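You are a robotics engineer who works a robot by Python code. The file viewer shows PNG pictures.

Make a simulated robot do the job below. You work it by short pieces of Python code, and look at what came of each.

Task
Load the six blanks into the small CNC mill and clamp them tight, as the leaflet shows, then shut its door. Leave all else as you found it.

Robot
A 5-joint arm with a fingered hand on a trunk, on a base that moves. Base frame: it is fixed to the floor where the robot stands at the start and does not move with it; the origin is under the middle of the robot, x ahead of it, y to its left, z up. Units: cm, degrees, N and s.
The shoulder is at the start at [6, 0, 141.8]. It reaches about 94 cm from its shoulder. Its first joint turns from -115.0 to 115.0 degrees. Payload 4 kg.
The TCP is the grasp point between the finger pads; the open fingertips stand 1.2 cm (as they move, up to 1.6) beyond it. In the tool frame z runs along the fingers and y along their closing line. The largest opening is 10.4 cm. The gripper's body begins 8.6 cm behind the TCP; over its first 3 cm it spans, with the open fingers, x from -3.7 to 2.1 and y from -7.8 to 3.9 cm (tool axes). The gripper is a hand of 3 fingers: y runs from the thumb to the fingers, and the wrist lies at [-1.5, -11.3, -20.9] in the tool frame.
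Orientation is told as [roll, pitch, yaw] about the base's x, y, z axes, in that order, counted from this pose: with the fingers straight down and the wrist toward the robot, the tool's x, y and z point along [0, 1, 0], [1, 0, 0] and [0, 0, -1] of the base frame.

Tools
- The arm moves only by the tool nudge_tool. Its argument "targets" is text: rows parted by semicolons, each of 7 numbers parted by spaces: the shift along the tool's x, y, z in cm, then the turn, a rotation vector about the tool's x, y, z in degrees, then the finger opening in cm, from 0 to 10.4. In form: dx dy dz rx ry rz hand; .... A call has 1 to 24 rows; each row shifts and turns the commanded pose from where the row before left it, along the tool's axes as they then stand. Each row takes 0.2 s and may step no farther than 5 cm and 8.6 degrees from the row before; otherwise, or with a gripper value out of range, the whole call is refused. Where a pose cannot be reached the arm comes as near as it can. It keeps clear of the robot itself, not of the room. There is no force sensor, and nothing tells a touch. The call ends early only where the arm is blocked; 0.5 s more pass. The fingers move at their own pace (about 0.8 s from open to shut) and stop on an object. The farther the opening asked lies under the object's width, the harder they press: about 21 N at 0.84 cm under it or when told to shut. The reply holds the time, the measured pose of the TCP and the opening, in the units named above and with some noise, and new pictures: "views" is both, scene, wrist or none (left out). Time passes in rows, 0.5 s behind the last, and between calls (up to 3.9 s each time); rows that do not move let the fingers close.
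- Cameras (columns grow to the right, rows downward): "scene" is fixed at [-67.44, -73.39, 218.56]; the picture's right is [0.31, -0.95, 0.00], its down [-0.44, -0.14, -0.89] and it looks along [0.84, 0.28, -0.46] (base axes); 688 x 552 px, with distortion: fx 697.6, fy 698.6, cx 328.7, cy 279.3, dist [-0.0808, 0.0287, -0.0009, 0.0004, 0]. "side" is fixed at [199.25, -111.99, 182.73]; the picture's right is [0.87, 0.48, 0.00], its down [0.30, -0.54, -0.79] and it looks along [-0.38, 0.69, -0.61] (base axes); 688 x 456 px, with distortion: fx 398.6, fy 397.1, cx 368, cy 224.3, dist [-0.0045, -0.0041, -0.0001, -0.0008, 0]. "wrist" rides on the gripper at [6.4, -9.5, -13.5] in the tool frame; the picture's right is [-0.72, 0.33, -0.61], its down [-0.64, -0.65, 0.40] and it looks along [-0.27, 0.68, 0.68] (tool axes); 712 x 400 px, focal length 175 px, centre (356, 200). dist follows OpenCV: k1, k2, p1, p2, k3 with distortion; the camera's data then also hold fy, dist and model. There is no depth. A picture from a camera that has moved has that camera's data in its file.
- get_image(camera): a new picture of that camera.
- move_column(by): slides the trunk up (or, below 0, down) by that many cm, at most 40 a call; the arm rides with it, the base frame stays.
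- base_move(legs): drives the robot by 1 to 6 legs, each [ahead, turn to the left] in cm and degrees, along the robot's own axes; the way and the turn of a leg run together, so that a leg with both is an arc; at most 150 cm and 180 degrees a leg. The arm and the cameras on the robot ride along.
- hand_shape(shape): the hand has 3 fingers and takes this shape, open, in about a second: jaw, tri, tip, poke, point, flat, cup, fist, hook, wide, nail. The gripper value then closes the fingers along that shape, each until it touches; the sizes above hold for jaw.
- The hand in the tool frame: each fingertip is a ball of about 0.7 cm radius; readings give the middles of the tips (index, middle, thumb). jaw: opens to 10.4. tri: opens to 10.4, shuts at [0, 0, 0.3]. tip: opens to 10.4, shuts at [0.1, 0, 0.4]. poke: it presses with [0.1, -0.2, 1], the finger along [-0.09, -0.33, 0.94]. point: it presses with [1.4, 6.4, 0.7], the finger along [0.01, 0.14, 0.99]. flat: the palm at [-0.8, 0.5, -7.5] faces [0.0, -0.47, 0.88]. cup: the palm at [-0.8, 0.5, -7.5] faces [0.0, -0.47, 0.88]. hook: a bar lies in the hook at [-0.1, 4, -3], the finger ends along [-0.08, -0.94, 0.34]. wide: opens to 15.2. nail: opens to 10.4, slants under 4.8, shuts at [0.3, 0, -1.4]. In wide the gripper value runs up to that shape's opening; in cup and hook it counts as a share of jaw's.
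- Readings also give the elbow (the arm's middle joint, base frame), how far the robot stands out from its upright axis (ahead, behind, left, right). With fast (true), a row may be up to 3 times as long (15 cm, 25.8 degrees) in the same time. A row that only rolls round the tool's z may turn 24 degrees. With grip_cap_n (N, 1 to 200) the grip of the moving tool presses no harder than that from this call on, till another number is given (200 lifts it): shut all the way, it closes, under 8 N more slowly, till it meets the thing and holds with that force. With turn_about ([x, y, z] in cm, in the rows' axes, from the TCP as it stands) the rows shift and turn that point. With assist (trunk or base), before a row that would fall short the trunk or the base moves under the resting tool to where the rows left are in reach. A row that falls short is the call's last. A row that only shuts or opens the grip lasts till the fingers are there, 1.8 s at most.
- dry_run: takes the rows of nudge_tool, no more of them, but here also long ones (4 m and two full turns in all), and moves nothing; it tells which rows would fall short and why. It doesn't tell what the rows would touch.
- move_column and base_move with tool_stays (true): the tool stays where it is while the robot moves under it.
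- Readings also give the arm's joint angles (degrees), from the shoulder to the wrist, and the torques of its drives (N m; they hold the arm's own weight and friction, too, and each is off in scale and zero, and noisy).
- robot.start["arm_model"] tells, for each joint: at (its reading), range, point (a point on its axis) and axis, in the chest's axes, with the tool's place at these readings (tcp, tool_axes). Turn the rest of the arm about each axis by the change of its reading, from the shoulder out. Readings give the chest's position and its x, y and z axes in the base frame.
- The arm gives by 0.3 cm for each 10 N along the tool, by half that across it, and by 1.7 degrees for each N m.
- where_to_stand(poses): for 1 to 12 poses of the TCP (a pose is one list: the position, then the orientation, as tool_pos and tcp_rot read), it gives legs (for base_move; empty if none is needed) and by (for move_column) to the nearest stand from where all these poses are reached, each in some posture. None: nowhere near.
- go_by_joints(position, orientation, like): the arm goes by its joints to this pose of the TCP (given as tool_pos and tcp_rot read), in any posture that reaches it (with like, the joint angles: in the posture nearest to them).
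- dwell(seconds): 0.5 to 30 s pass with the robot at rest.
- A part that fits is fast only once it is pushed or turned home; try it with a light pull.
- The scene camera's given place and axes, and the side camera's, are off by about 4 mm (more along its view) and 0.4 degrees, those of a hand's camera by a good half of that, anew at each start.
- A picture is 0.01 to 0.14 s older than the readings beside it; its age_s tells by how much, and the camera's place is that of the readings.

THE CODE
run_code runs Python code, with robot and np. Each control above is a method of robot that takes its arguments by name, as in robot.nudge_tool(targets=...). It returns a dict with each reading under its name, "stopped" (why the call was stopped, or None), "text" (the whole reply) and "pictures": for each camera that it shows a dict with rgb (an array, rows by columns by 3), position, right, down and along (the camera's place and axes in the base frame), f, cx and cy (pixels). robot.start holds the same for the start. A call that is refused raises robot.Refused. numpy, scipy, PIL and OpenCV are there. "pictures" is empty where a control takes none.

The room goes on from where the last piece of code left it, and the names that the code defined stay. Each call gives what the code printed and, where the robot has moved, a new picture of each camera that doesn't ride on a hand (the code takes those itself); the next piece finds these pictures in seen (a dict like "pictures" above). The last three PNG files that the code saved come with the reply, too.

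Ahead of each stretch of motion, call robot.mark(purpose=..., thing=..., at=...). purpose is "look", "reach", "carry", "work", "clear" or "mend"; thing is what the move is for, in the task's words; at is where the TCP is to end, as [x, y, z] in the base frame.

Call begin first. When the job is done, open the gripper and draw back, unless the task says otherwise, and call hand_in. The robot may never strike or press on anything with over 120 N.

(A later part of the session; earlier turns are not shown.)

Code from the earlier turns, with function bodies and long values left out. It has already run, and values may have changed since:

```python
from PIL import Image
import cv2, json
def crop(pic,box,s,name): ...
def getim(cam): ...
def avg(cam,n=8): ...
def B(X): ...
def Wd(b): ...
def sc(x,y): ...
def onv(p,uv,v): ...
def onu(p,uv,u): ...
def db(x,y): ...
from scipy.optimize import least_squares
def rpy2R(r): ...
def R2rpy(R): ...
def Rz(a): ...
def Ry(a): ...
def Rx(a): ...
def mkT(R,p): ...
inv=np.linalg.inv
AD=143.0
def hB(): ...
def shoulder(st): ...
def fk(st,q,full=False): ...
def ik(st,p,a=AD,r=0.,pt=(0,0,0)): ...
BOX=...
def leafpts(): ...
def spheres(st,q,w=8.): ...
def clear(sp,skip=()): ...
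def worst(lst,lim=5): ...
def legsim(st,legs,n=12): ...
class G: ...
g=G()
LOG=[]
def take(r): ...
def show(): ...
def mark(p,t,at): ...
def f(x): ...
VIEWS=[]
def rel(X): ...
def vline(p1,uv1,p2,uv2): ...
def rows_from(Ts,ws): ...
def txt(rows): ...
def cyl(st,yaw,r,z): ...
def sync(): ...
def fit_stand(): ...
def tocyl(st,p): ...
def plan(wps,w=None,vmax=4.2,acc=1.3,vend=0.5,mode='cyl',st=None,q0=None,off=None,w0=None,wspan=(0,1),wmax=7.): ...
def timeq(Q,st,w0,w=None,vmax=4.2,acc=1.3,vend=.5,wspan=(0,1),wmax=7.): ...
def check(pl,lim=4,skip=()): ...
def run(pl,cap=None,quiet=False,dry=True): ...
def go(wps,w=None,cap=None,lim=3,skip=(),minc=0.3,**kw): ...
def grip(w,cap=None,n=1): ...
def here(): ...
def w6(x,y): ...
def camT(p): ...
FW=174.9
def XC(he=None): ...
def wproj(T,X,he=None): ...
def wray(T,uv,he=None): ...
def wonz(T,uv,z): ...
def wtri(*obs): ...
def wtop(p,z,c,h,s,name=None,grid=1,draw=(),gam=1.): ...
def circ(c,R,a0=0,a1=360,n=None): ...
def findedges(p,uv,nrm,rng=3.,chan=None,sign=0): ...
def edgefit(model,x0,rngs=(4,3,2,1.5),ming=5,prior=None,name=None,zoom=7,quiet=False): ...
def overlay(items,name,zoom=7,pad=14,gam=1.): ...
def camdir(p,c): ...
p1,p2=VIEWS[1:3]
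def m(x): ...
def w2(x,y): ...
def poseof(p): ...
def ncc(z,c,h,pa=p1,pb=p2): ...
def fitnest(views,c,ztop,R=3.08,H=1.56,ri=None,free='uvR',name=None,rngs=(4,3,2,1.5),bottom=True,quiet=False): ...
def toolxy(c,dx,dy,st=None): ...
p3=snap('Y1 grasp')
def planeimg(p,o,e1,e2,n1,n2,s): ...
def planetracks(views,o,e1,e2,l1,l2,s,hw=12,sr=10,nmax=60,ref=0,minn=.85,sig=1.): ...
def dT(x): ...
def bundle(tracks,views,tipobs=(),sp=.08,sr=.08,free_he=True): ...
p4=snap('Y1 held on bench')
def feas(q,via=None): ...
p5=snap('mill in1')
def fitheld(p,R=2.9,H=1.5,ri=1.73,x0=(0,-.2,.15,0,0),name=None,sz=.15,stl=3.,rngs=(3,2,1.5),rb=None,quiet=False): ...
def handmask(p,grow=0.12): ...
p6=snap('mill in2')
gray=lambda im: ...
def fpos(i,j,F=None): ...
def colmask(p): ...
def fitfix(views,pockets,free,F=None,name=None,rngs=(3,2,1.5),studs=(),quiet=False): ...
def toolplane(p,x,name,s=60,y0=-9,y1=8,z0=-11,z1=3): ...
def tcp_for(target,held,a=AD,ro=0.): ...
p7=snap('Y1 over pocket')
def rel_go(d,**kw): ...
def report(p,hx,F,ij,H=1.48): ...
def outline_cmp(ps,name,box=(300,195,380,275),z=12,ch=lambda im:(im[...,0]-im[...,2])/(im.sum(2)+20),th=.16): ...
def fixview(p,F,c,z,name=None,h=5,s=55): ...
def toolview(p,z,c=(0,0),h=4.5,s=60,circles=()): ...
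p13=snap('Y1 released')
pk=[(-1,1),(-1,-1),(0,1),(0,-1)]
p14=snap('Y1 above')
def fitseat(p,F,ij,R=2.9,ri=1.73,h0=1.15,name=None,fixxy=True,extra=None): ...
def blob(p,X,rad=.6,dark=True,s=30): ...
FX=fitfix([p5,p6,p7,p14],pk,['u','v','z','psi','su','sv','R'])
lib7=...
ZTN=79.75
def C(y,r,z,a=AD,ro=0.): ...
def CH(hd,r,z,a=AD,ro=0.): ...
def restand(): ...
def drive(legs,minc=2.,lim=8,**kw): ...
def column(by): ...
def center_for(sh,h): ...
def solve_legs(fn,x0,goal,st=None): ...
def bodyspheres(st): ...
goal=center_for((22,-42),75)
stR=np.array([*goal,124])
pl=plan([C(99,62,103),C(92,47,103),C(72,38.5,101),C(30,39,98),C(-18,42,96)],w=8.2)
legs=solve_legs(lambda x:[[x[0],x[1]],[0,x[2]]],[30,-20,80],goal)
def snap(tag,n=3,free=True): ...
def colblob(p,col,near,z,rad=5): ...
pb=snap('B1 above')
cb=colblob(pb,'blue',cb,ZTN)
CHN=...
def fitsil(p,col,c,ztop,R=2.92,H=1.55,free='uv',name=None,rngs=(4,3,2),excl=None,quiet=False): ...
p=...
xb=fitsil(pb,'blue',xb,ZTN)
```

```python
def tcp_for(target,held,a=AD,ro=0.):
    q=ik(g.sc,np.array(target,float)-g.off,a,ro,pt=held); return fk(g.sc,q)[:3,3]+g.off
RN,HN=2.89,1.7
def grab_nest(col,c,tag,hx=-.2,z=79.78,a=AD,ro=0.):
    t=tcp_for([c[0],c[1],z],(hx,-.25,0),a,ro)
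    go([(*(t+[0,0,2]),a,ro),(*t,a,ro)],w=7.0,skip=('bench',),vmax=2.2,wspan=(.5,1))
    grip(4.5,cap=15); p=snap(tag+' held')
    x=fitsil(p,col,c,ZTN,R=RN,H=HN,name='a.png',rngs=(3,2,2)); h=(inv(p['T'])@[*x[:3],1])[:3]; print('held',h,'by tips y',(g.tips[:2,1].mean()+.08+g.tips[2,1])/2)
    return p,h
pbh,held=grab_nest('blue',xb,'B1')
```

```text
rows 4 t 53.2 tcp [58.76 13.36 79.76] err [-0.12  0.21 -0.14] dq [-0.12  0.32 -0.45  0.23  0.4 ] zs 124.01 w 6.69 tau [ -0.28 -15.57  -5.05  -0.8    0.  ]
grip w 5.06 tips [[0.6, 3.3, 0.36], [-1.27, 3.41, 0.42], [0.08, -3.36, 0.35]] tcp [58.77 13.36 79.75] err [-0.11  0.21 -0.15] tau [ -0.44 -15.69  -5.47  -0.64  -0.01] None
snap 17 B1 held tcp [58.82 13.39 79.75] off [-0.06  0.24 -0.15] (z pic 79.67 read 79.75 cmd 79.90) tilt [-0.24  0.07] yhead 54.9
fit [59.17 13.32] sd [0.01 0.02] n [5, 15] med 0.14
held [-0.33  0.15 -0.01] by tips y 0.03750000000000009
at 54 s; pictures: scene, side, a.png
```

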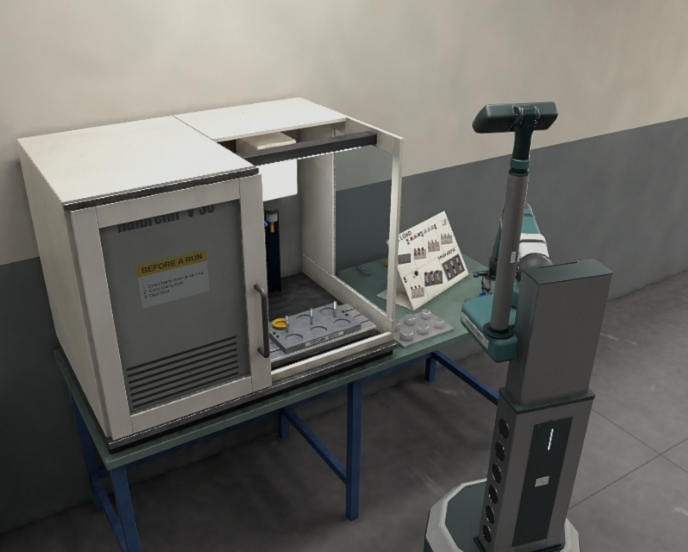

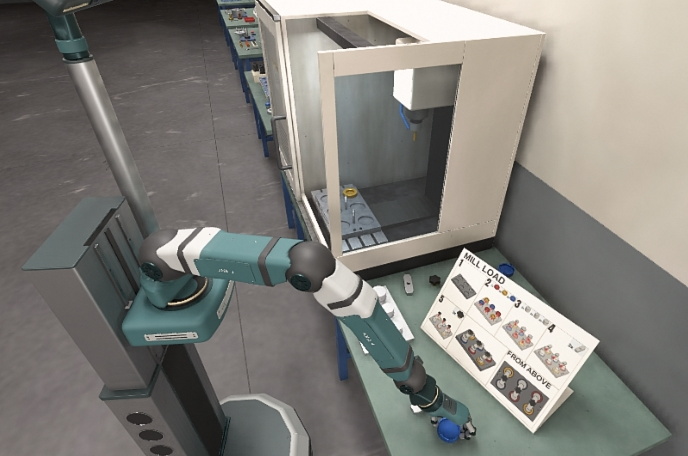

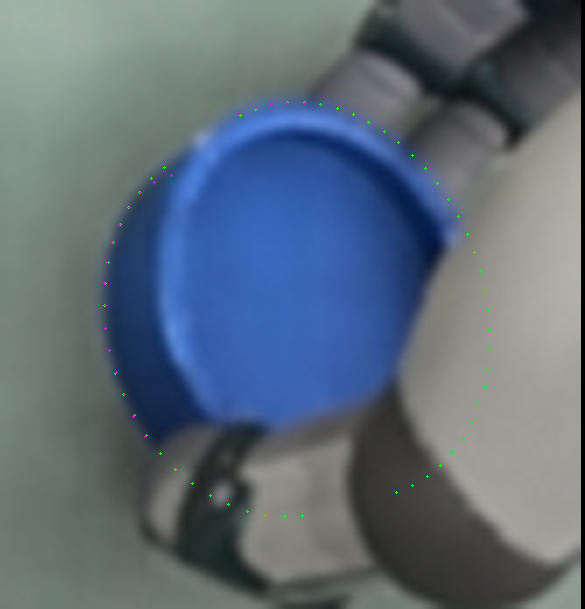

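```python
lib8=r'''
def thumbmask(p,grow=.12):
    m=np.zeros((400,712),np.uint8); t=p['tips']; C_=inv(XC()); k=np.array([0,t[2][1]*.25-3.6,-3.5])
    for s in np.linspace(0,1,12):
        x=t[2]*(1-s)+k*s; uv=wproj(np.eye(4),x)[0]; z=(C_[:3,:3]@x+C_[:3,3])[2]; cv2.circle(m,tuple(int(round(e)) for e in uv),int(round(FW*(.85+.25*s+grow)/z)),255,-1)
    cv2.fillPoly(m,[np.array([[349,256],[354,247],[361,228],[378,206],[398,194],[395,160],[712,160],[712,400],[490,400],[488,320],[425,250],[380,285],[356,287]])],255); return m>0
def studmask(p,F,extra=()):
    ex=np.zeros((400,712),np.uint8); C_=inv(p['T']@XC())
    for i in (-1,0,1):
        for z in np.linspace(0,6.3,25):
            X=fpos(i,0,F)+[0,0,z]; d=(C_@[*X,1])[2]
            if d>2: cv2.circle(ex,tuple(np.round(wproj(p['T'],X)[0]).astype(int).tolist()),int(FW*.55/d+3),1,-1)
    return ex>0
def hullmask(p,X,grow=3):
    C_=inv(p['T']@XC()); X=X[(X@C_[2,:3]+C_[2,3])>1.5]; ex=np.zeros((400,712),np.uint8)
    if len(X)>2: cv2.fillConvexPoly(ex,cv2.convexHull(np.clip(np.round(wproj(p['T'],X)),-3000,3000).astype(np.int32)),1)
    return cv2.dilate(ex,np.ones((2*grow+1,2*grow+1)))>0
def fxy(F,xy,z=0.):
    xy=np.atleast_2d(xy); return np.c_[xy,np.full(len(xy),z)]@Rz(F['psi']).T+[F['u'],F['v'],F['z']]
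def seg2(a,b,n): return np.linspace(a,b,n)
FILLED={(-1,1):'yellow'}; OCC=[]
def fitfix2(views,free=('u','v','z','psi'),F=None,name=None,rngs=(4,3,2,1.5),quiet=False,heldpts=None,zs=None):
    F=dict(F or FX); ex=[]; F0=dict(F)
    for v in views:
        e=colmask(v)|studmask(v,F)
        for fn in OCC: e|=hullmask(v,fn(F))
        if heldpts is not None: e|=hullmask(v,heldpts@v['T'][:3,:3].T+v['T'][:3,3])
        ex.append(e)
    def vis(v,X):
        C_=inv(v['T']@XC()); return ((X@C_[2,:3]+C_[2,3])>2.5).all()
    def m(x):
        F.update(zip(free,x)); o=[]
        for v,e in zip(views,ex):
            for i in (-1,0,1):
                for j in (-1,1):
                    if (i,j) not in FILLED and vis(v,circ(fpos(i,j,F0),3.1)): o.append((v,circ(fpos(i,j,F),F['R']),dict(chan=gray,sign=1,excl=e,ming=8)))
            for i in (-1,1):
                for j in (-1,1):
                    if vis(v,fxy(F0,[i*F['hu'],j*F['hv']])): o.append((v,circ(fxy(F,[i*F['hu'],j*F['hv']])[0],F['hr'],n=20),dict(chan=gray,sign=1,excl=e,ming=8)))
            for a,b,key in (((14,1),(-14,1),'hwb'),((-14,-1),(14,-1),'hwf')):
                for t0 in (0,.25,.5,.75):
                    xy=seg2(a[0]+(b[0]-a[0])*t0,a[0]+(b[0]-a[0])*(t0+.22),8)
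                    if vis(v,fxy(F0,np.c_[xy,np.full(8,a[1]*9.)])): o.append((v,fxy(F,np.c_[xy,np.full(8,a[1]*F[key])]),dict(chan=gray,sign=-1,excl=e,ming=8)))
        return o
    pr=None if zs is None else (lambda x:np.array([(x[free.index('z')]-F0['z'])/zs*.4]))
    x=edgefit(m,[F[k] for k in free],rngs=rngs,name=name,zoom=4,quiet=True,prior=pr); F.update(zip(free,map(float,x)))
    if not quiet: print('fix',{k:round(F[k],2) for k in free})
    return F
'''
exec(lib8)
FX.update(hu=14.05,hv=1.22,hr=.48,hwb=9.05,hwf=9.1)
FILLED={}
res=[]
for p in (p6,p7,p14,p5):
    f_=fitfix([p],pk,['u','v','z','psi'],quiet=True); f2=fitfix2([p],('hu','hv','hr','hwb','hwf'),F=f_); res.append([f2[k] for k in ('hu','hv','hr','hwb','hwf')])
FX.update(zip(('hu','hv','hr','hwb','hwf'),map(float,np.median(res,0)))); FILLED={(-1,1):'yellow'}
def held_nest(p,col,zt,c0=(-.2,0),name=None,free='uv'):
    p['mask']=thumbmask(p); T=p['T']; c=(T@[c0[0],c0[1],zt,1])[:3]
    x=fitsil(p,col,c,c[2],R=RN,H=HN,name=name,rngs=(3,2,2),excl=studmask(p,FX),quiet=True,free=free); p.pop('mask'); return (inv(T)@[*x[:3],1])[:3]
held=held_nest(pbh,'blue',held[2]); print(held)
mark('carry','blue nest',fpos(-1,-1)+[0,0,1.2])
g.off=np.array([0,.1,-.12])
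h=tocyl(g.sc,here()); t=tcp_for(fpos(-1,-1)+[0,0,HN+.9],held); ht=tocyl(g.sc,t); print(ht)
pl=plan([C(h[0],h[1]-.3,83),C(h[0]+5,58,91),CH(90,43,97),CH(118,38.5,100),CH(134,48,101),C(ht[0],ht[1]-7,100.5),C(ht[0],ht[1]-.3,98),t]); print(len(pl['ws']),check(pl,6,('bench','plate')))
run(pl)
pb2=snap('B1 hover'); print(g.tips)
Fb=fitfix2([pb2],name='a.png'); held=held_nest(pb2,'blue',held[2],held[:2],name='b.png'); print(held)
print('top - pocket',(pb2['T']@[*held,1])[:3]-fpos(-1,-1,Fb))
```

```text
fix {'hu': 14.02, 'hv': 1.17, 'hr': 0.48, 'hwb': 8.93, 'hwf': 9.02}
fix {'hu': 14.04, 'hv': 1.14, 'hr': 0.5, 'hwb': 8.95, 'hwf': 9.1}
fix {'hu': 14.02, 'hv': 1.18, 'hr': 0.47, 'hwb': 8.94, 'hwf': 9.07}
fix {'hu': 14.19, 'hv': 1.01, 'hr': 0.47, 'hwb': 9.19, 'hwf': 8.84}
[-0.33  0.14 -0.01]
[np.float64(64.48141247684913), np.float64(74.99960903369008), np.float64(94.9487657170568)]
31 {'rwall': (4.9, 'fing', 17), 'post': (4.3, 'fing', 17)}
rows 31 t 61.5 tcp [-34.95   6.82  94.94] err [-0.08  0.16 -0.13] dq [ 0.09  0.24 -0.38 -0.06  0.1 ] zs 123.98 w 5.0 tau [ -0.42 -17.18  -7.57  -0.87   0.02]
snap 18 B1 hover tcp [-35.03   6.74  94.94] off [-0.16  0.08 -0.13] (z pic 94.89 read 94.94 cmd 95.07) tilt [-0.06 -0.07] yhead 138.1
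[[ 0.56  3.16  0.42]
 [-1.1   3.36  0.43]
 [-0.03 -3.32  0.23]]
fix {'u': -25.0, 'v': 11.84, 'z': 92.44, 'psi': 0.07}
[-0.28  0.1  -0.01]
top - pocket [-0.26 -0.08  2.51]
at 62 s; pictures: scene, side, a.png, b.png
```

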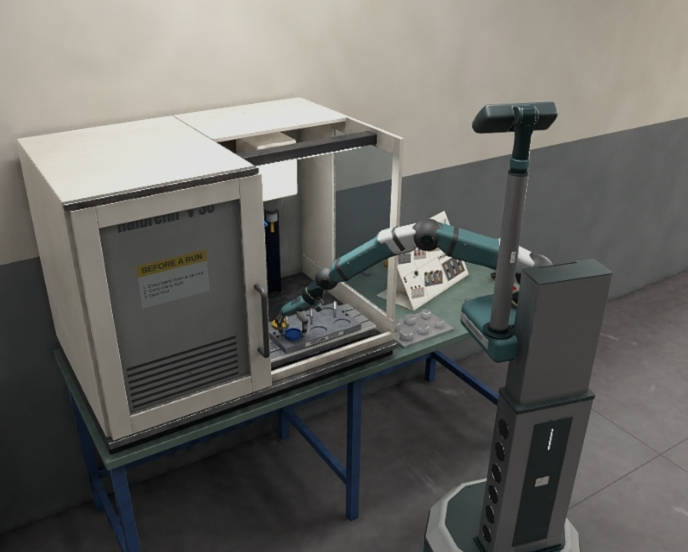

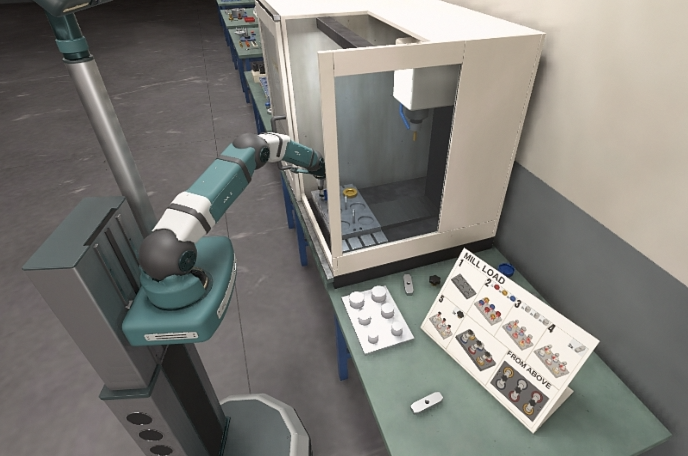

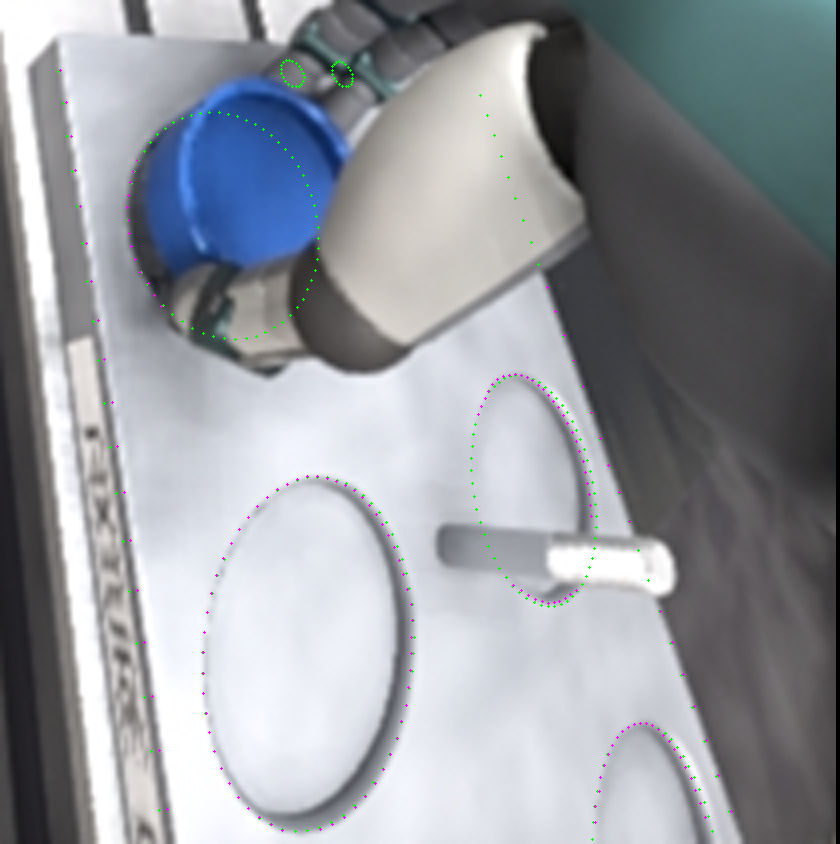

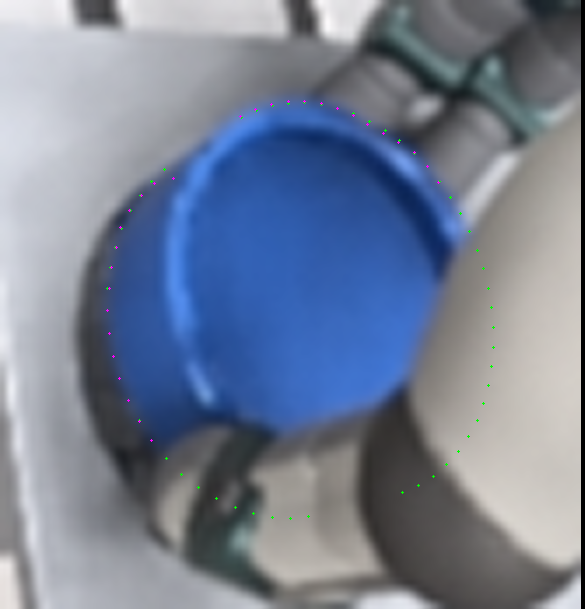

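```python
def showfix(p,F,ij,name,extra=(),h=(9,7),s=60):
    c=fpos(*ij,F); return wtop(p,F['z'],c,h,s,name,grid=0,draw=[(*fpos(i,j,F)[:2],3.1) for i in (-1,0,1) for j in (-1,1)]+[(*fpos(i,0,F)[:2],.4) for i in (-1,0,1)]+list(extra))
showfix(pb2,Fb,(-1,-1),'a.png',h=(14,8),s=50)
F_=dict(FX); F_['z']=Fb['z']
Fb2=fitfix2([pb2],('u','v','z'),F=F_); print('top - pocket',(pb2['T']@[*held,1])[:3]-fpos(-1,-1,Fb2))
def m(x): return [(pb2,circ([x[0],x[1],Fb['z']],3.1,195,300,n=25),dict(chan=gray,sign=1,ming=8)),(pb2,circ([x[0]+9.66,x[1]+.08,Fb['z']],3.1),dict(chan=gray,sign=1,ming=8))]
x=edgefit(m,fpos(-1,-1,Fb)[:2]); print((pb2['T']@[*held,1])[:2]-x)
```

```text
fix {'u': -25.01, 'v': 11.86, 'z': 92.43}
top - pocket [-0.28 -0.03  2.51]
fit [-34.65   7.04] sd [0.01 0.01] n [25, 58] med 0.32
[-0.27 -0.02]
at 62 s; pictures: a.png
```

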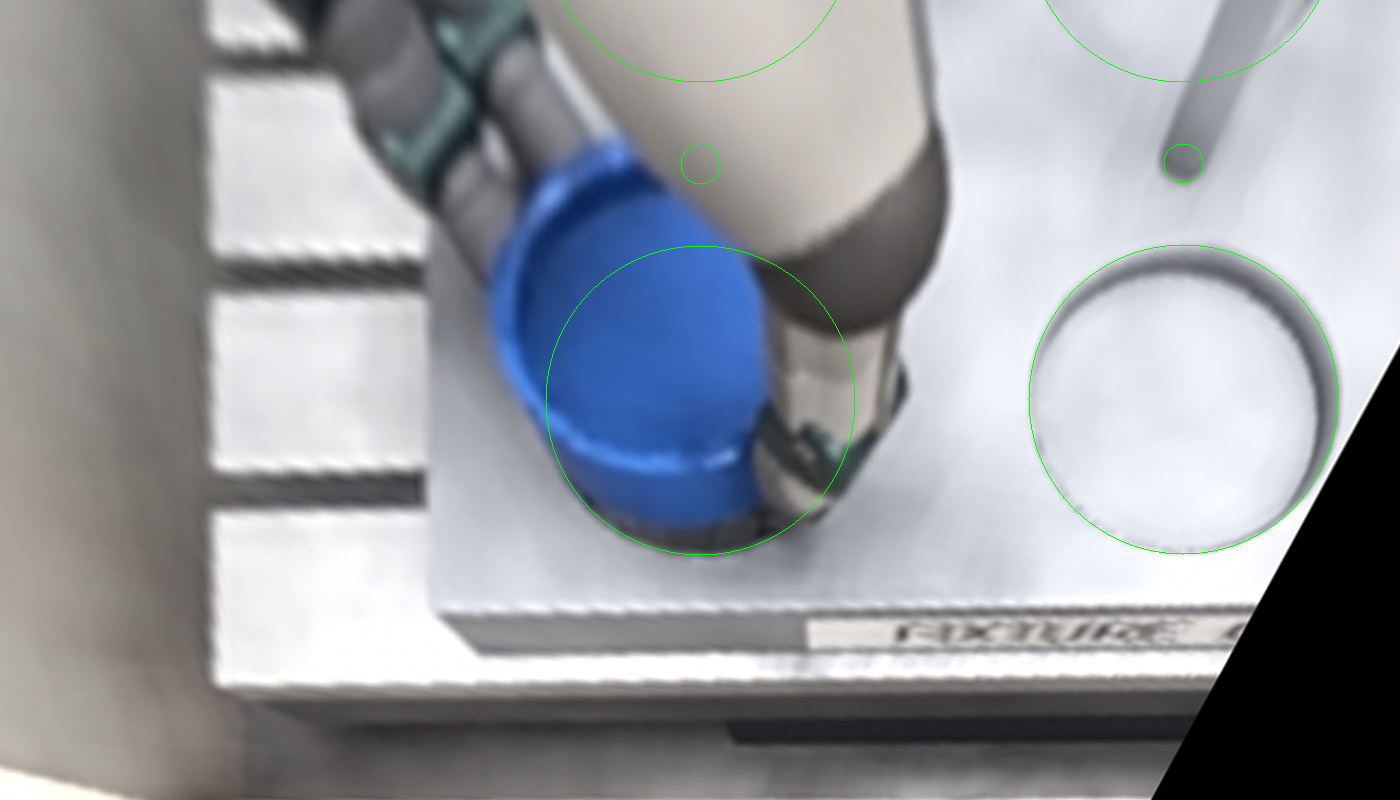

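```python
def insert(dxy,dz,hover=.5,press=.25,vmax=.55):
    h0=here(); a,ro=g.qc[1:4].sum(),g.qc[4]
    go([(*(h0+[dxy[0],dxy[1],-max(.05,hover*.4)]),a,ro),(*(h0+[dxy[0],dxy[1],-dz-press]),a,ro)],mode='lin',skip=('plate',),vmax=vmax,vend=.3)
insert((.26,.04),1.31)
pb3=snap('B1 in',free=False); print(g.tips)
Fb3=fitfix2([pb3],('u','v','z'),F=F_); h3=held_nest(pb3,'blue',held[2],held[:2]); print(h3)
print('tcp - pocket',pb3['T'][:3,3]-fpos(-1,-1,Fb3),'top',(pb3['T']@[*h3,1])[:3]-fpos(-1,-1,Fb3))
Image.fromarray(np.hstack([toolview(p,held[2],held[:2],circles=[(*held[:2],2.9)]) for p in (pbh,pb2,pb3)])).save('a.png')
```

```text
rows 4 t 62.6 tcp [-34.63   6.82  93.83] err [-0.02  0.13  0.32] dq [ 0.04 -0.15 -0.19 -0.05  0.  ] zs 123.76 w 5.0 tau [ -0.03 -12.16  -4.19   0.04  -0.05]
snap 19 B1 in tcp [-34.83   6.86  93.79] off [-0.21  0.16  0.28] (z pic 93.77 read 93.83 cmd 93.51) tilt [-0.18  0.18] yhead 138.1
[[ 0.56  3.16  0.42]
 [-1.09  3.34  0.24]
 [-0.03 -3.32  0.23]]
fix {'u': -25.02, 'v': 11.97, 'z': 92.37}
[-0.36  0.15 -0.01]
tcp - pocket [-0.18 -0.3   1.42] top [-0.05  0.07  1.42]
at 63 s; pictures: scene, side, a.png
```

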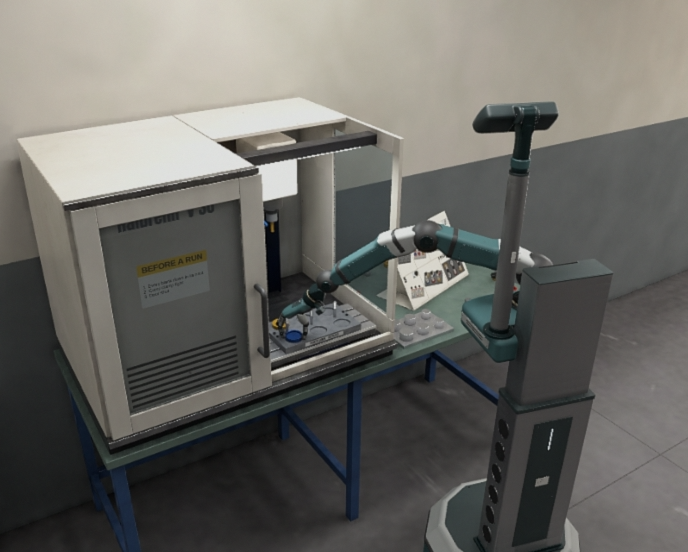

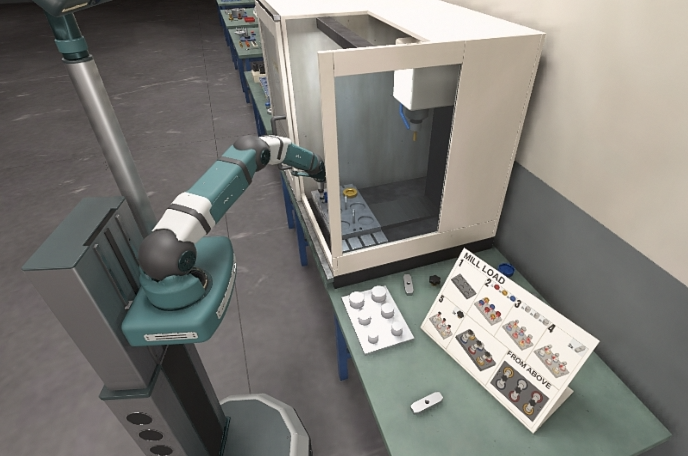

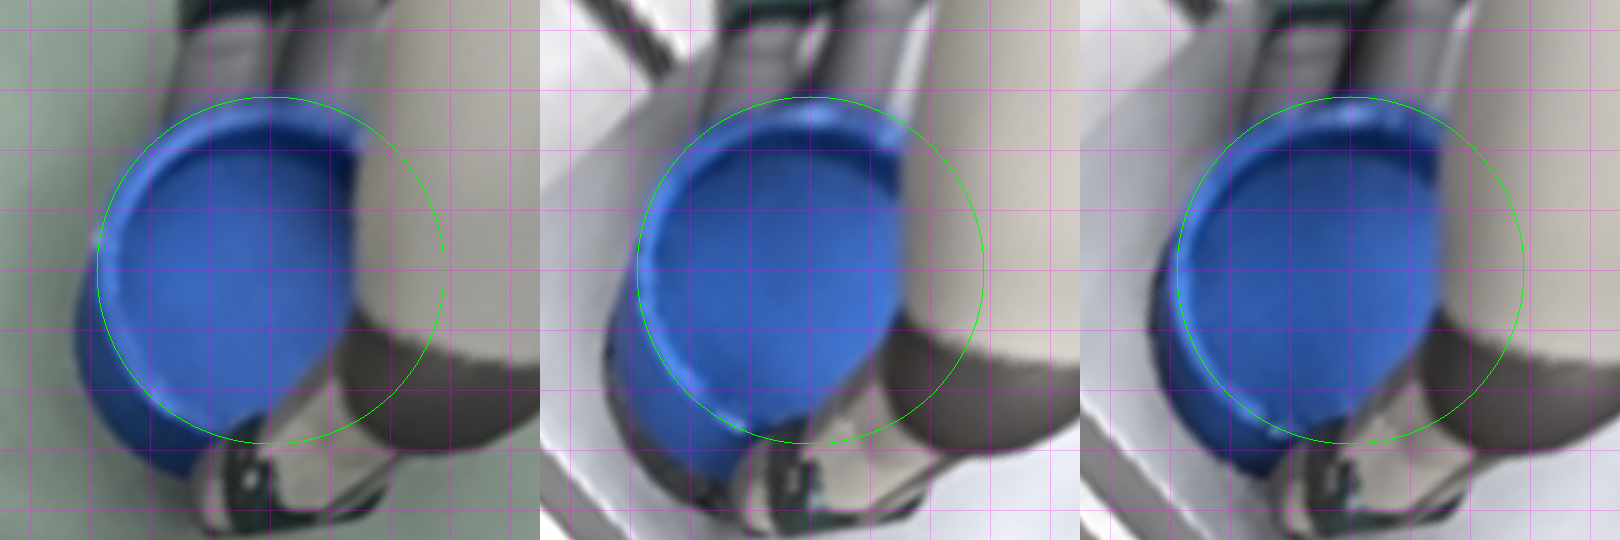

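```python
Tq=fk(g.sc,g.qc); rel_go(Tq[:3,:3]@[.13,0,-.2],vmax=.3)
grip(6.6)
pb4=snap('B1 released',free=False); Fb4=fitfix2([pb4],('u','v','z'),F=F_)
def seated(p,F,ij,col,name=None):
    p['mask']=thumbmask(p); c=fpos(*ij,F); a=camdir(p,c); o=dict(chan=CHN[col],sign=-1,ming=3,excl=studmask(p,F))
    def m(x): return [(p,circ(c+[x[0],x[1],x[2]],RN,a+80,a+280),o)]
    x=edgefit(m,[0,0,1.25],rngs=(4,3,2),prior=lambda x:x[:2]/.04*.4*3,quiet=True); p.pop('mask'); print('far rim height if centred %.2f'%x[2],x[:2])
    return wtop(p,F['z']+1.2,c,4.5,60,name,grid=0,draw=[(c[0],c[1],2.89)])
F13=fitfix([p13],pk,['u','v','z','psi'],quiet=True); F14=fitfix([p14],pk,['u','v','z','psi'],quiet=True)
Image.fromarray(np.hstack([seated(p13,F13,(-1,1),'yellow'),seated(pb3,Fb3,(-1,-1),'blue'),seated(pb4,Fb4,(-1,-1),'blue')])).save('a.png'); seated(p14,F14,(-1,1),'yellow');
```

```text
rows 1 t 63.1 tcp [-34.65   6.77  93.82] err [0.05 0.17 0.11] dq [ 0.14 -0.02 -0.2   0.12  0.1 ] zs 123.96 w 4.99 tau [ -1.12 -15.    -5.44  -0.15   0.03]
grip w 6.82 tips [[0.55, 3.88, 0.36], [-1.13, 4.29, 0.36], [-0.04, -4.07, 0.26]] tcp [-34.76   6.63  93.69] err [-0.06  0.03 -0.02] tau [ -0.48 -14.74  -5.6   -0.25  -0.05] None
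snap 20 B1 released tcp [-34.74   6.69  93.77] off [-0.04  0.09  0.07] (z pic 93.82 read 93.69 cmd 93.71) tilt [-0.23  0.2 ] yhead 138.1
fix {'u': -24.95, 'v': 11.89, 'z': 92.42}
far rim height if centred 1.24 [0. 0.]
far rim height if centred 1.50 [-0.01 -0.  ]
far rim height if centred 1.17 [-0.08 -0.  ]
far rim height if centred 1.37 [-0.04  0.  ]
at 64 s; pictures: scene, side, a.png
```

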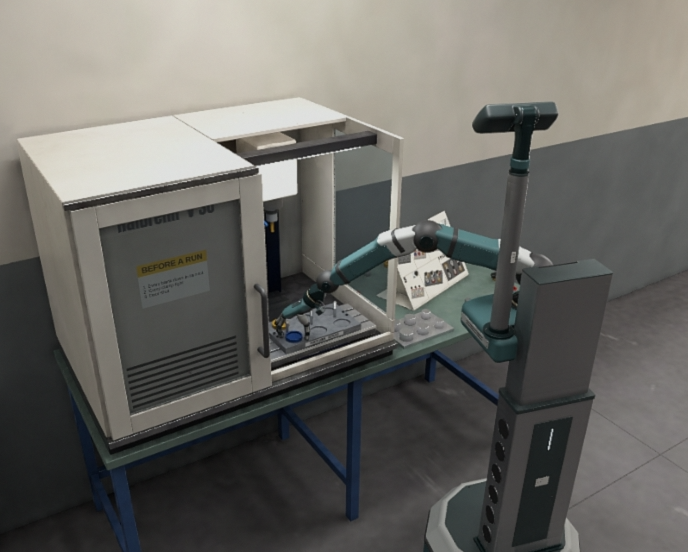

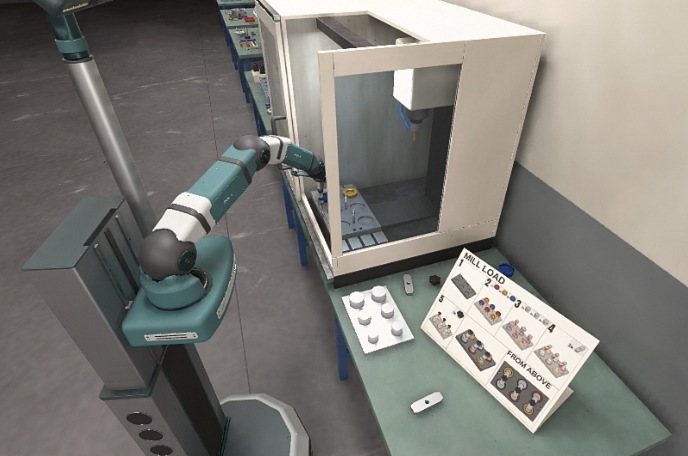

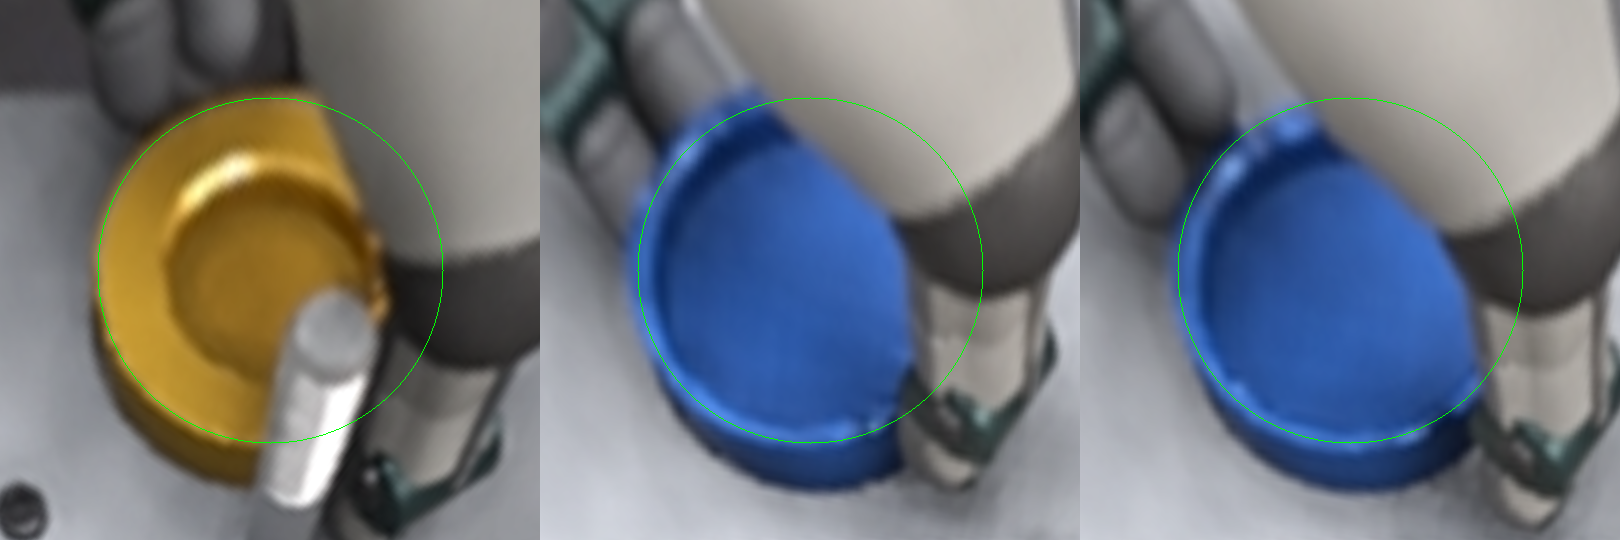

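```python
FILLED[(-1,-1)]='blue'
mark('reach','red nest',[71.5,12.5,79.8])
g.off=np.array([-.05,.1,-.1]); h=tocyl(g.sc,here()); ht=tocyl(g.sc,(71.3,12.8,84))
pl=plan([C(h[0],h[1]-.2,97),C(h[0]-.3,h[1]-7,101.5),CH(134,48,101.5),CH(118,38.5,100),CH(88,44,97),C(ht[0]+6,63,91),C(*ht)],w=8.0,wspan=(.3,.8)); print(len(pl['ws']),check(pl,6,('bench','plate')))
run(pl)
pr=snap('R1 above'); cr=colblob(pr,'red',(71.3,12.8),ZTN); xr=fitsil(pr,'red',cr,ZTN,R=RN,H=HN,name='a.png'); crop(pr,(0,0,712,400),2,'b.png')
```

```text
33 {'post': (3.3, 'fing', 12), 'rwall': (3.9, 'fing', 12)}
rows 33 t 72.1 tcp [71.27 12.69 83.91] err [-0.08 -0.01 -0.19] dq [-0.16  0.15 -0.16  0.01  0.  ] zs 123.97 w 8.1 tau [ -0.6  -16.53  -6.51  -0.7   -0.04]
snap 21 R1 above tcp [71.23 12.84 83.97] off [-0.12  0.14 -0.13] (z pic 83.94 read 83.91 cmd 84.10) tilt [-0.03 -0.01] yhead 47.1
fit [71.76 12.65] sd [0.02 0.02] n [26, 19] med 0.19
at 72 s; pictures: scene, side, a.png, b.png
```

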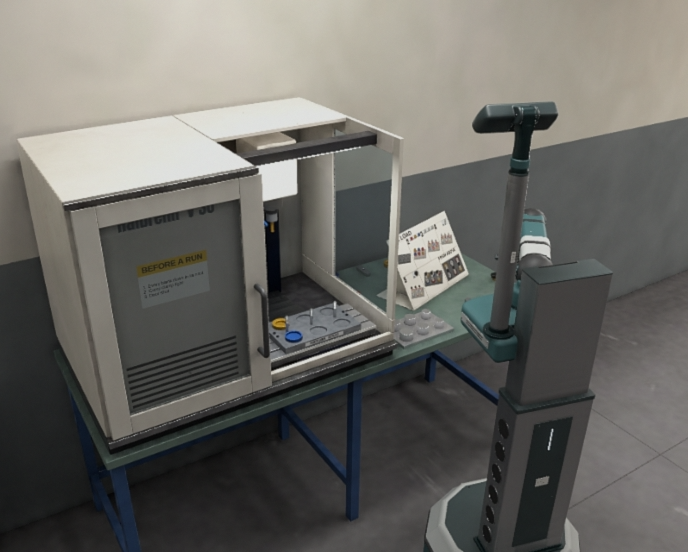

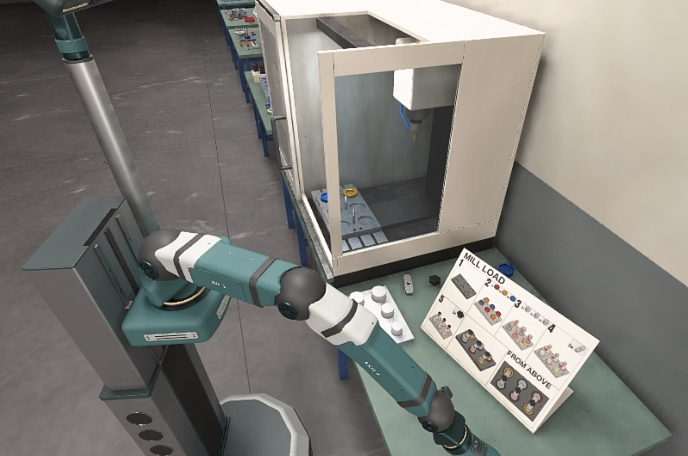

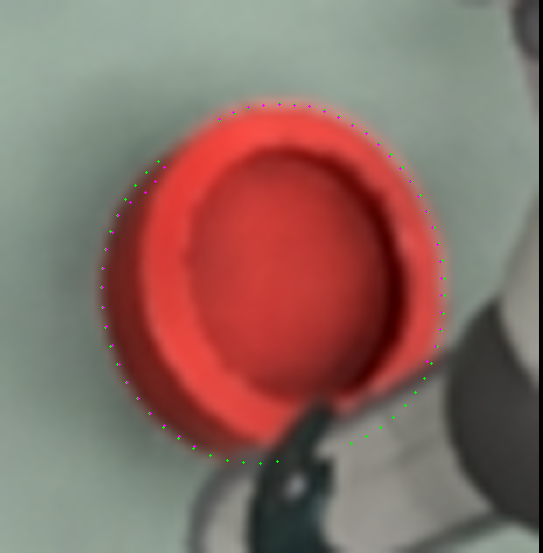

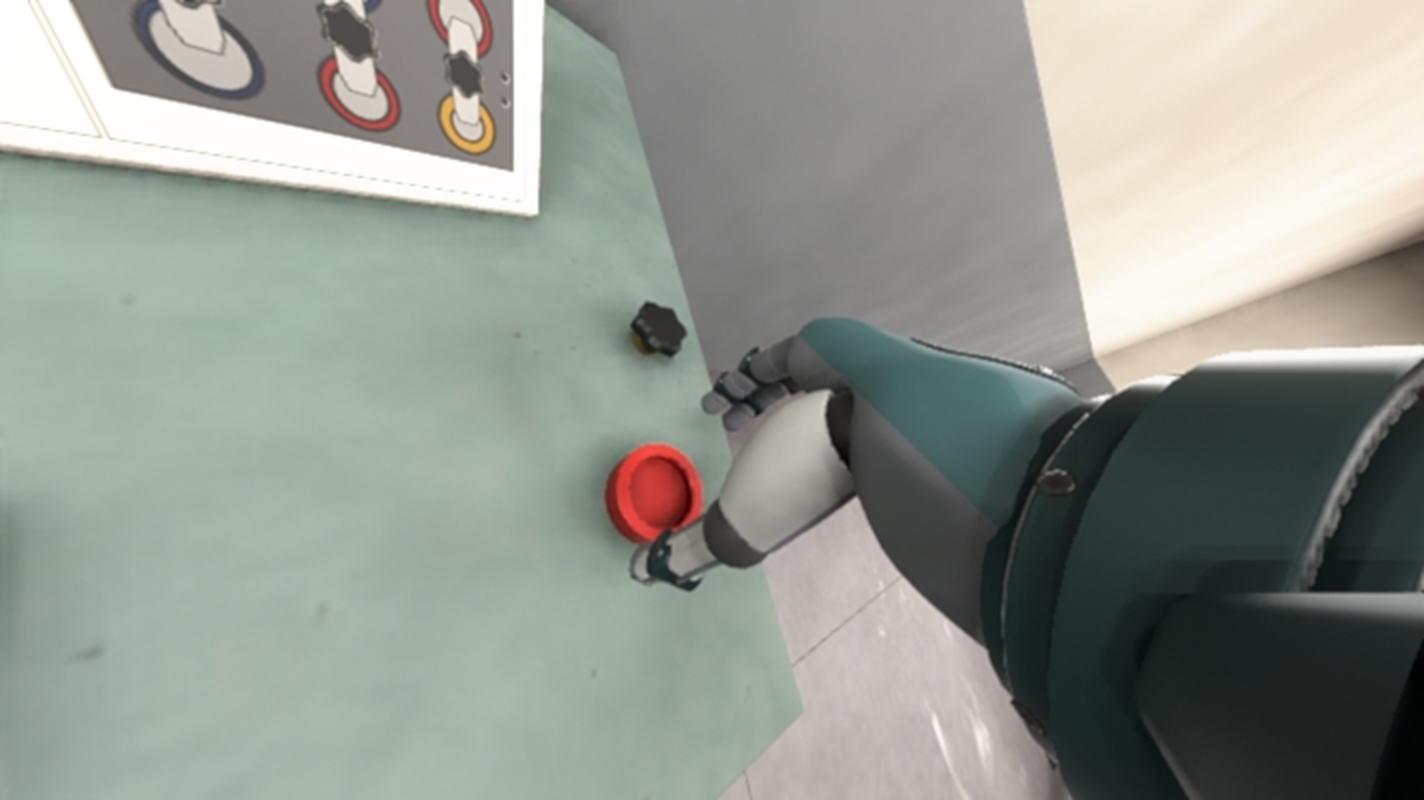

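```python
def grab_nest(col,c,tag,hx=-.2,z=79.78,a=AD,ro=0.,w=7.0):
    t=tcp_for([c[0],c[1],z],(hx,-.1,0),a,ro)
    go([(*(t+[0,0,2]),a,ro),(*t,a,ro)],w=w,skip=('bench',),vmax=2.2,wspan=(.5,1))
    grip(4.5,cap=15); p=snap(tag+' held'); zt=p['T'][2,3]-ZTN
    h=held_nest(p,col,zt,name='c.png'); print('held',h,'by tips y',(g.tips[:2,1].mean()+.08+g.tips[2,1])/2)
    assert 4.7<g.w<5.5
    return p,h
prh,held=grab_nest('red',xr,'R1')
FX.update(u=-25.05,v=11.88,z=92.4,psi=.4)
mark('carry','red nest',fpos(0,-1)+[0,0,1.2])
g.off=np.array([-.15,.1,-.12])
h=tocyl(g.sc,here()); t=tcp_for(fpos(0,-1)+[0,0,HN+.8],held); ht=tocyl(g.sc,t); print(ht)
pl=plan([C(h[0],h[1]-.3,83),C(h[0]+6,62,91),CH(88,44,97),CH(118,38.5,100),CH(131,47,101),C(ht[0],ht[1]-6,100.5),C(ht[0],ht[1]-.3,98),t]); print(len(pl['ws']),check(pl,6,('bench','plate')))
run(pl)
def hover_nest(col,ij,held,tag):
    p=snap(tag+' hover'); print(g.tips.tolist())
    F=fitfix2([p],name='a.png'); F2=fitfix2([p],('u','v','z')); h=held_nest(p,col,held[2],held[:2],name='b.png'); print('held',h)
    d=(p['T']@[*h,1])[:3]-fpos(*ij,F); d2=(p['T']@[*h,1])[:3]-fpos(*ij,F2); print('top - pocket',d,d2); return p,F,h,(d+d2)/2
pr2,Fr,held,d=hover_nest('red',(0,-1),held,'R1')
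```

```text
rows 4 t 73.4 tcp [71.85 12.81 79.74] err [ 0.04  0.08 -0.17] dq [-0.01  0.14 -0.46  0.32  0.1 ] zs 123.97 w 6.77 tau [ -0.43 -16.89  -6.77  -0.86   0.02]
grip w 5.11 tips [[0.57, 3.38, 0.38], [-1.05, 3.41, 0.32], [0.06, -3.37, 0.36]] tcp [71.87 12.82 79.77] err [ 0.06  0.1  -0.14] tau [ -0.42 -16.44  -6.3   -0.67   0.  ] None
snap 22 R1 held tcp [71.8  12.89 79.78] off [-0.01  0.17 -0.14] (z pic 79.72 read 79.77 cmd 79.91) tilt [-0.12 -0.04] yhead 46.6
held [-0.13  0.06  0.03] by tips y 0.05249999999999999
[np.float64(58.92536037499886), np.float64(68.06541126094098), np.float64(94.92524378016701)]
31 {'rwall': (4.7, 'fing', 20), 'post': (3.6, 'palm', 21)}
rows 31 t 82.8 tcp [-24.71   6.89  95.09] err [ 0.21 -0.03  0.04] dq [ 0.13 -0.26  0.28 -0.02  0.1 ] zs 123.97 w 4.39 tau [ -0.31 -14.79  -6.19  -0.64   0.  ]
snap 23 R1 hover tcp [-24.86   6.92  95.03] off [ 0.07  0.   -0.01] (z pic 95.04 read 95.09 cmd 95.05) tilt [ 0.03 -0.04] yhead 132.3
[[0.65, 2.96, 0.39], [-1.05, 3.1, 0.33], [0.03, -2.99, 0.3]]
fix {'u': -25.1, 'v': 11.87, 'z': 92.4, 'psi': 0.39}
fix {'u': -25.1, 'v': 11.87, 'z': 92.4}
held [-0.13  0.06  0.03]
top - pocket [ 0.27 -0.09  2.61] [ 0.27 -0.09  2.61]
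at 83 s; pictures: scene, side, c.png, a.png, b.png
```

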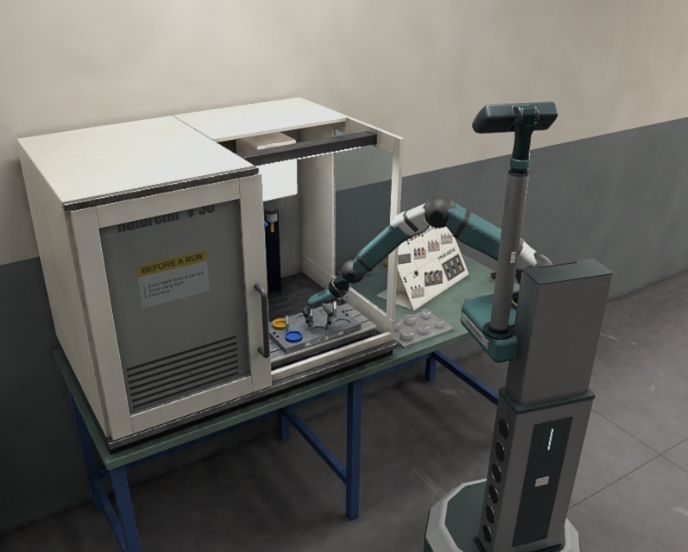

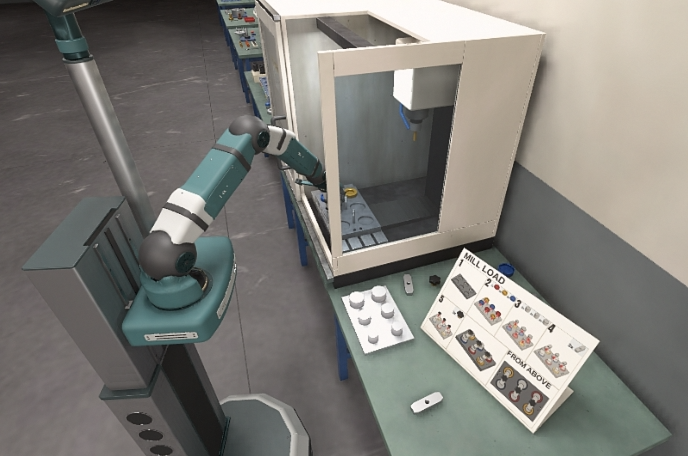

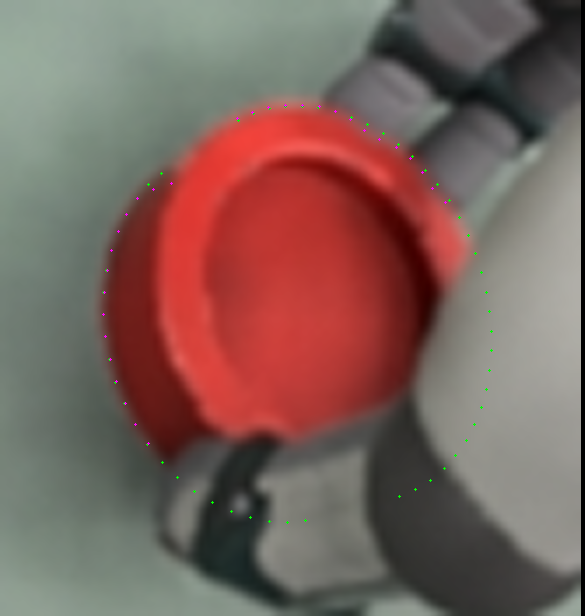

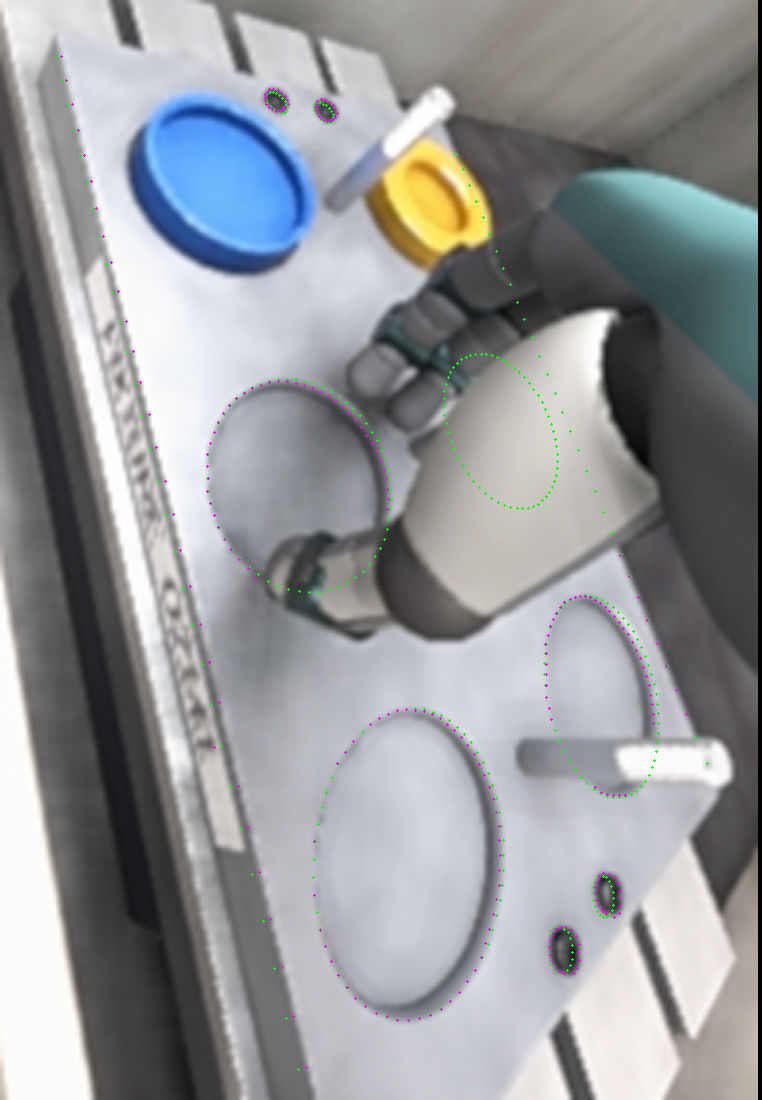

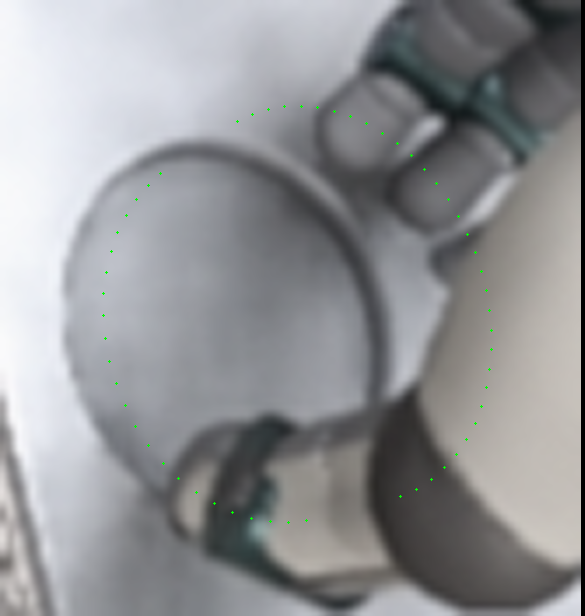

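```python
for l in LOG[-4:]: print(l['time'],B(l['tool_pos']),l['width'],l['fingertips'])
S2=avg('scene',6); D2=avg('side',6)
for nm,p in (('scene',S2),('side',D2),('wrist',pr2)):
    hsv=cv2.cvtColor(p['rgb'],cv2.COLOR_RGB2HSV).astype(int); m_=((hsv[...,0]<8)|(hsv[...,0]>172))&(hsv[...,1]>120)&(hsv[...,2]>30)
    n,lab,stt,cen=cv2.connectedComponentsWithStats(m_.astype(np.uint8)); print(nm,[(cen[k].round().tolist(),int(stt[k,4])) for k in range(1,n) if stt[k,4]>3])
crop(S2,(340,200,640,552),3.2,'a.png'); crop(D2,(100,230,688,456),2.6,'b.png'); crop(pr2,(0,0,712,400),2,'c.png')
```

```text
73.4 [71.85 12.81 79.74] 6.77 [[0.63, 4.01, 0.38], [-1.1, 4.11, 0.43], [-0.01, -3.86, 0.4]]
74.5 [71.87 12.82 79.77] 5.11 [[0.57, 3.38, 0.38], [-1.05, 3.41, 0.32], [0.06, -3.37, 0.36]]
78.6 [17.92 -0.46 97.91] 4.39 [[0.65, 2.96, 0.39], [-1.05, 3.1, 0.33], [0.03, -2.99, 0.3]]
82.8 [-24.71   6.89  95.09] 4.39 [[0.65, 2.96, 0.39], [-1.05, 3.1, 0.33], [0.03, -2.99, 0.3]]
scene []
side [([249.0, 19.0], 37), ([497.0, 287.0], 13), ([487.0, 309.0], 14), ([498.0, 314.0], 14)]
wrist []
at 83 s; pictures: a.png, b.png, c.png
```

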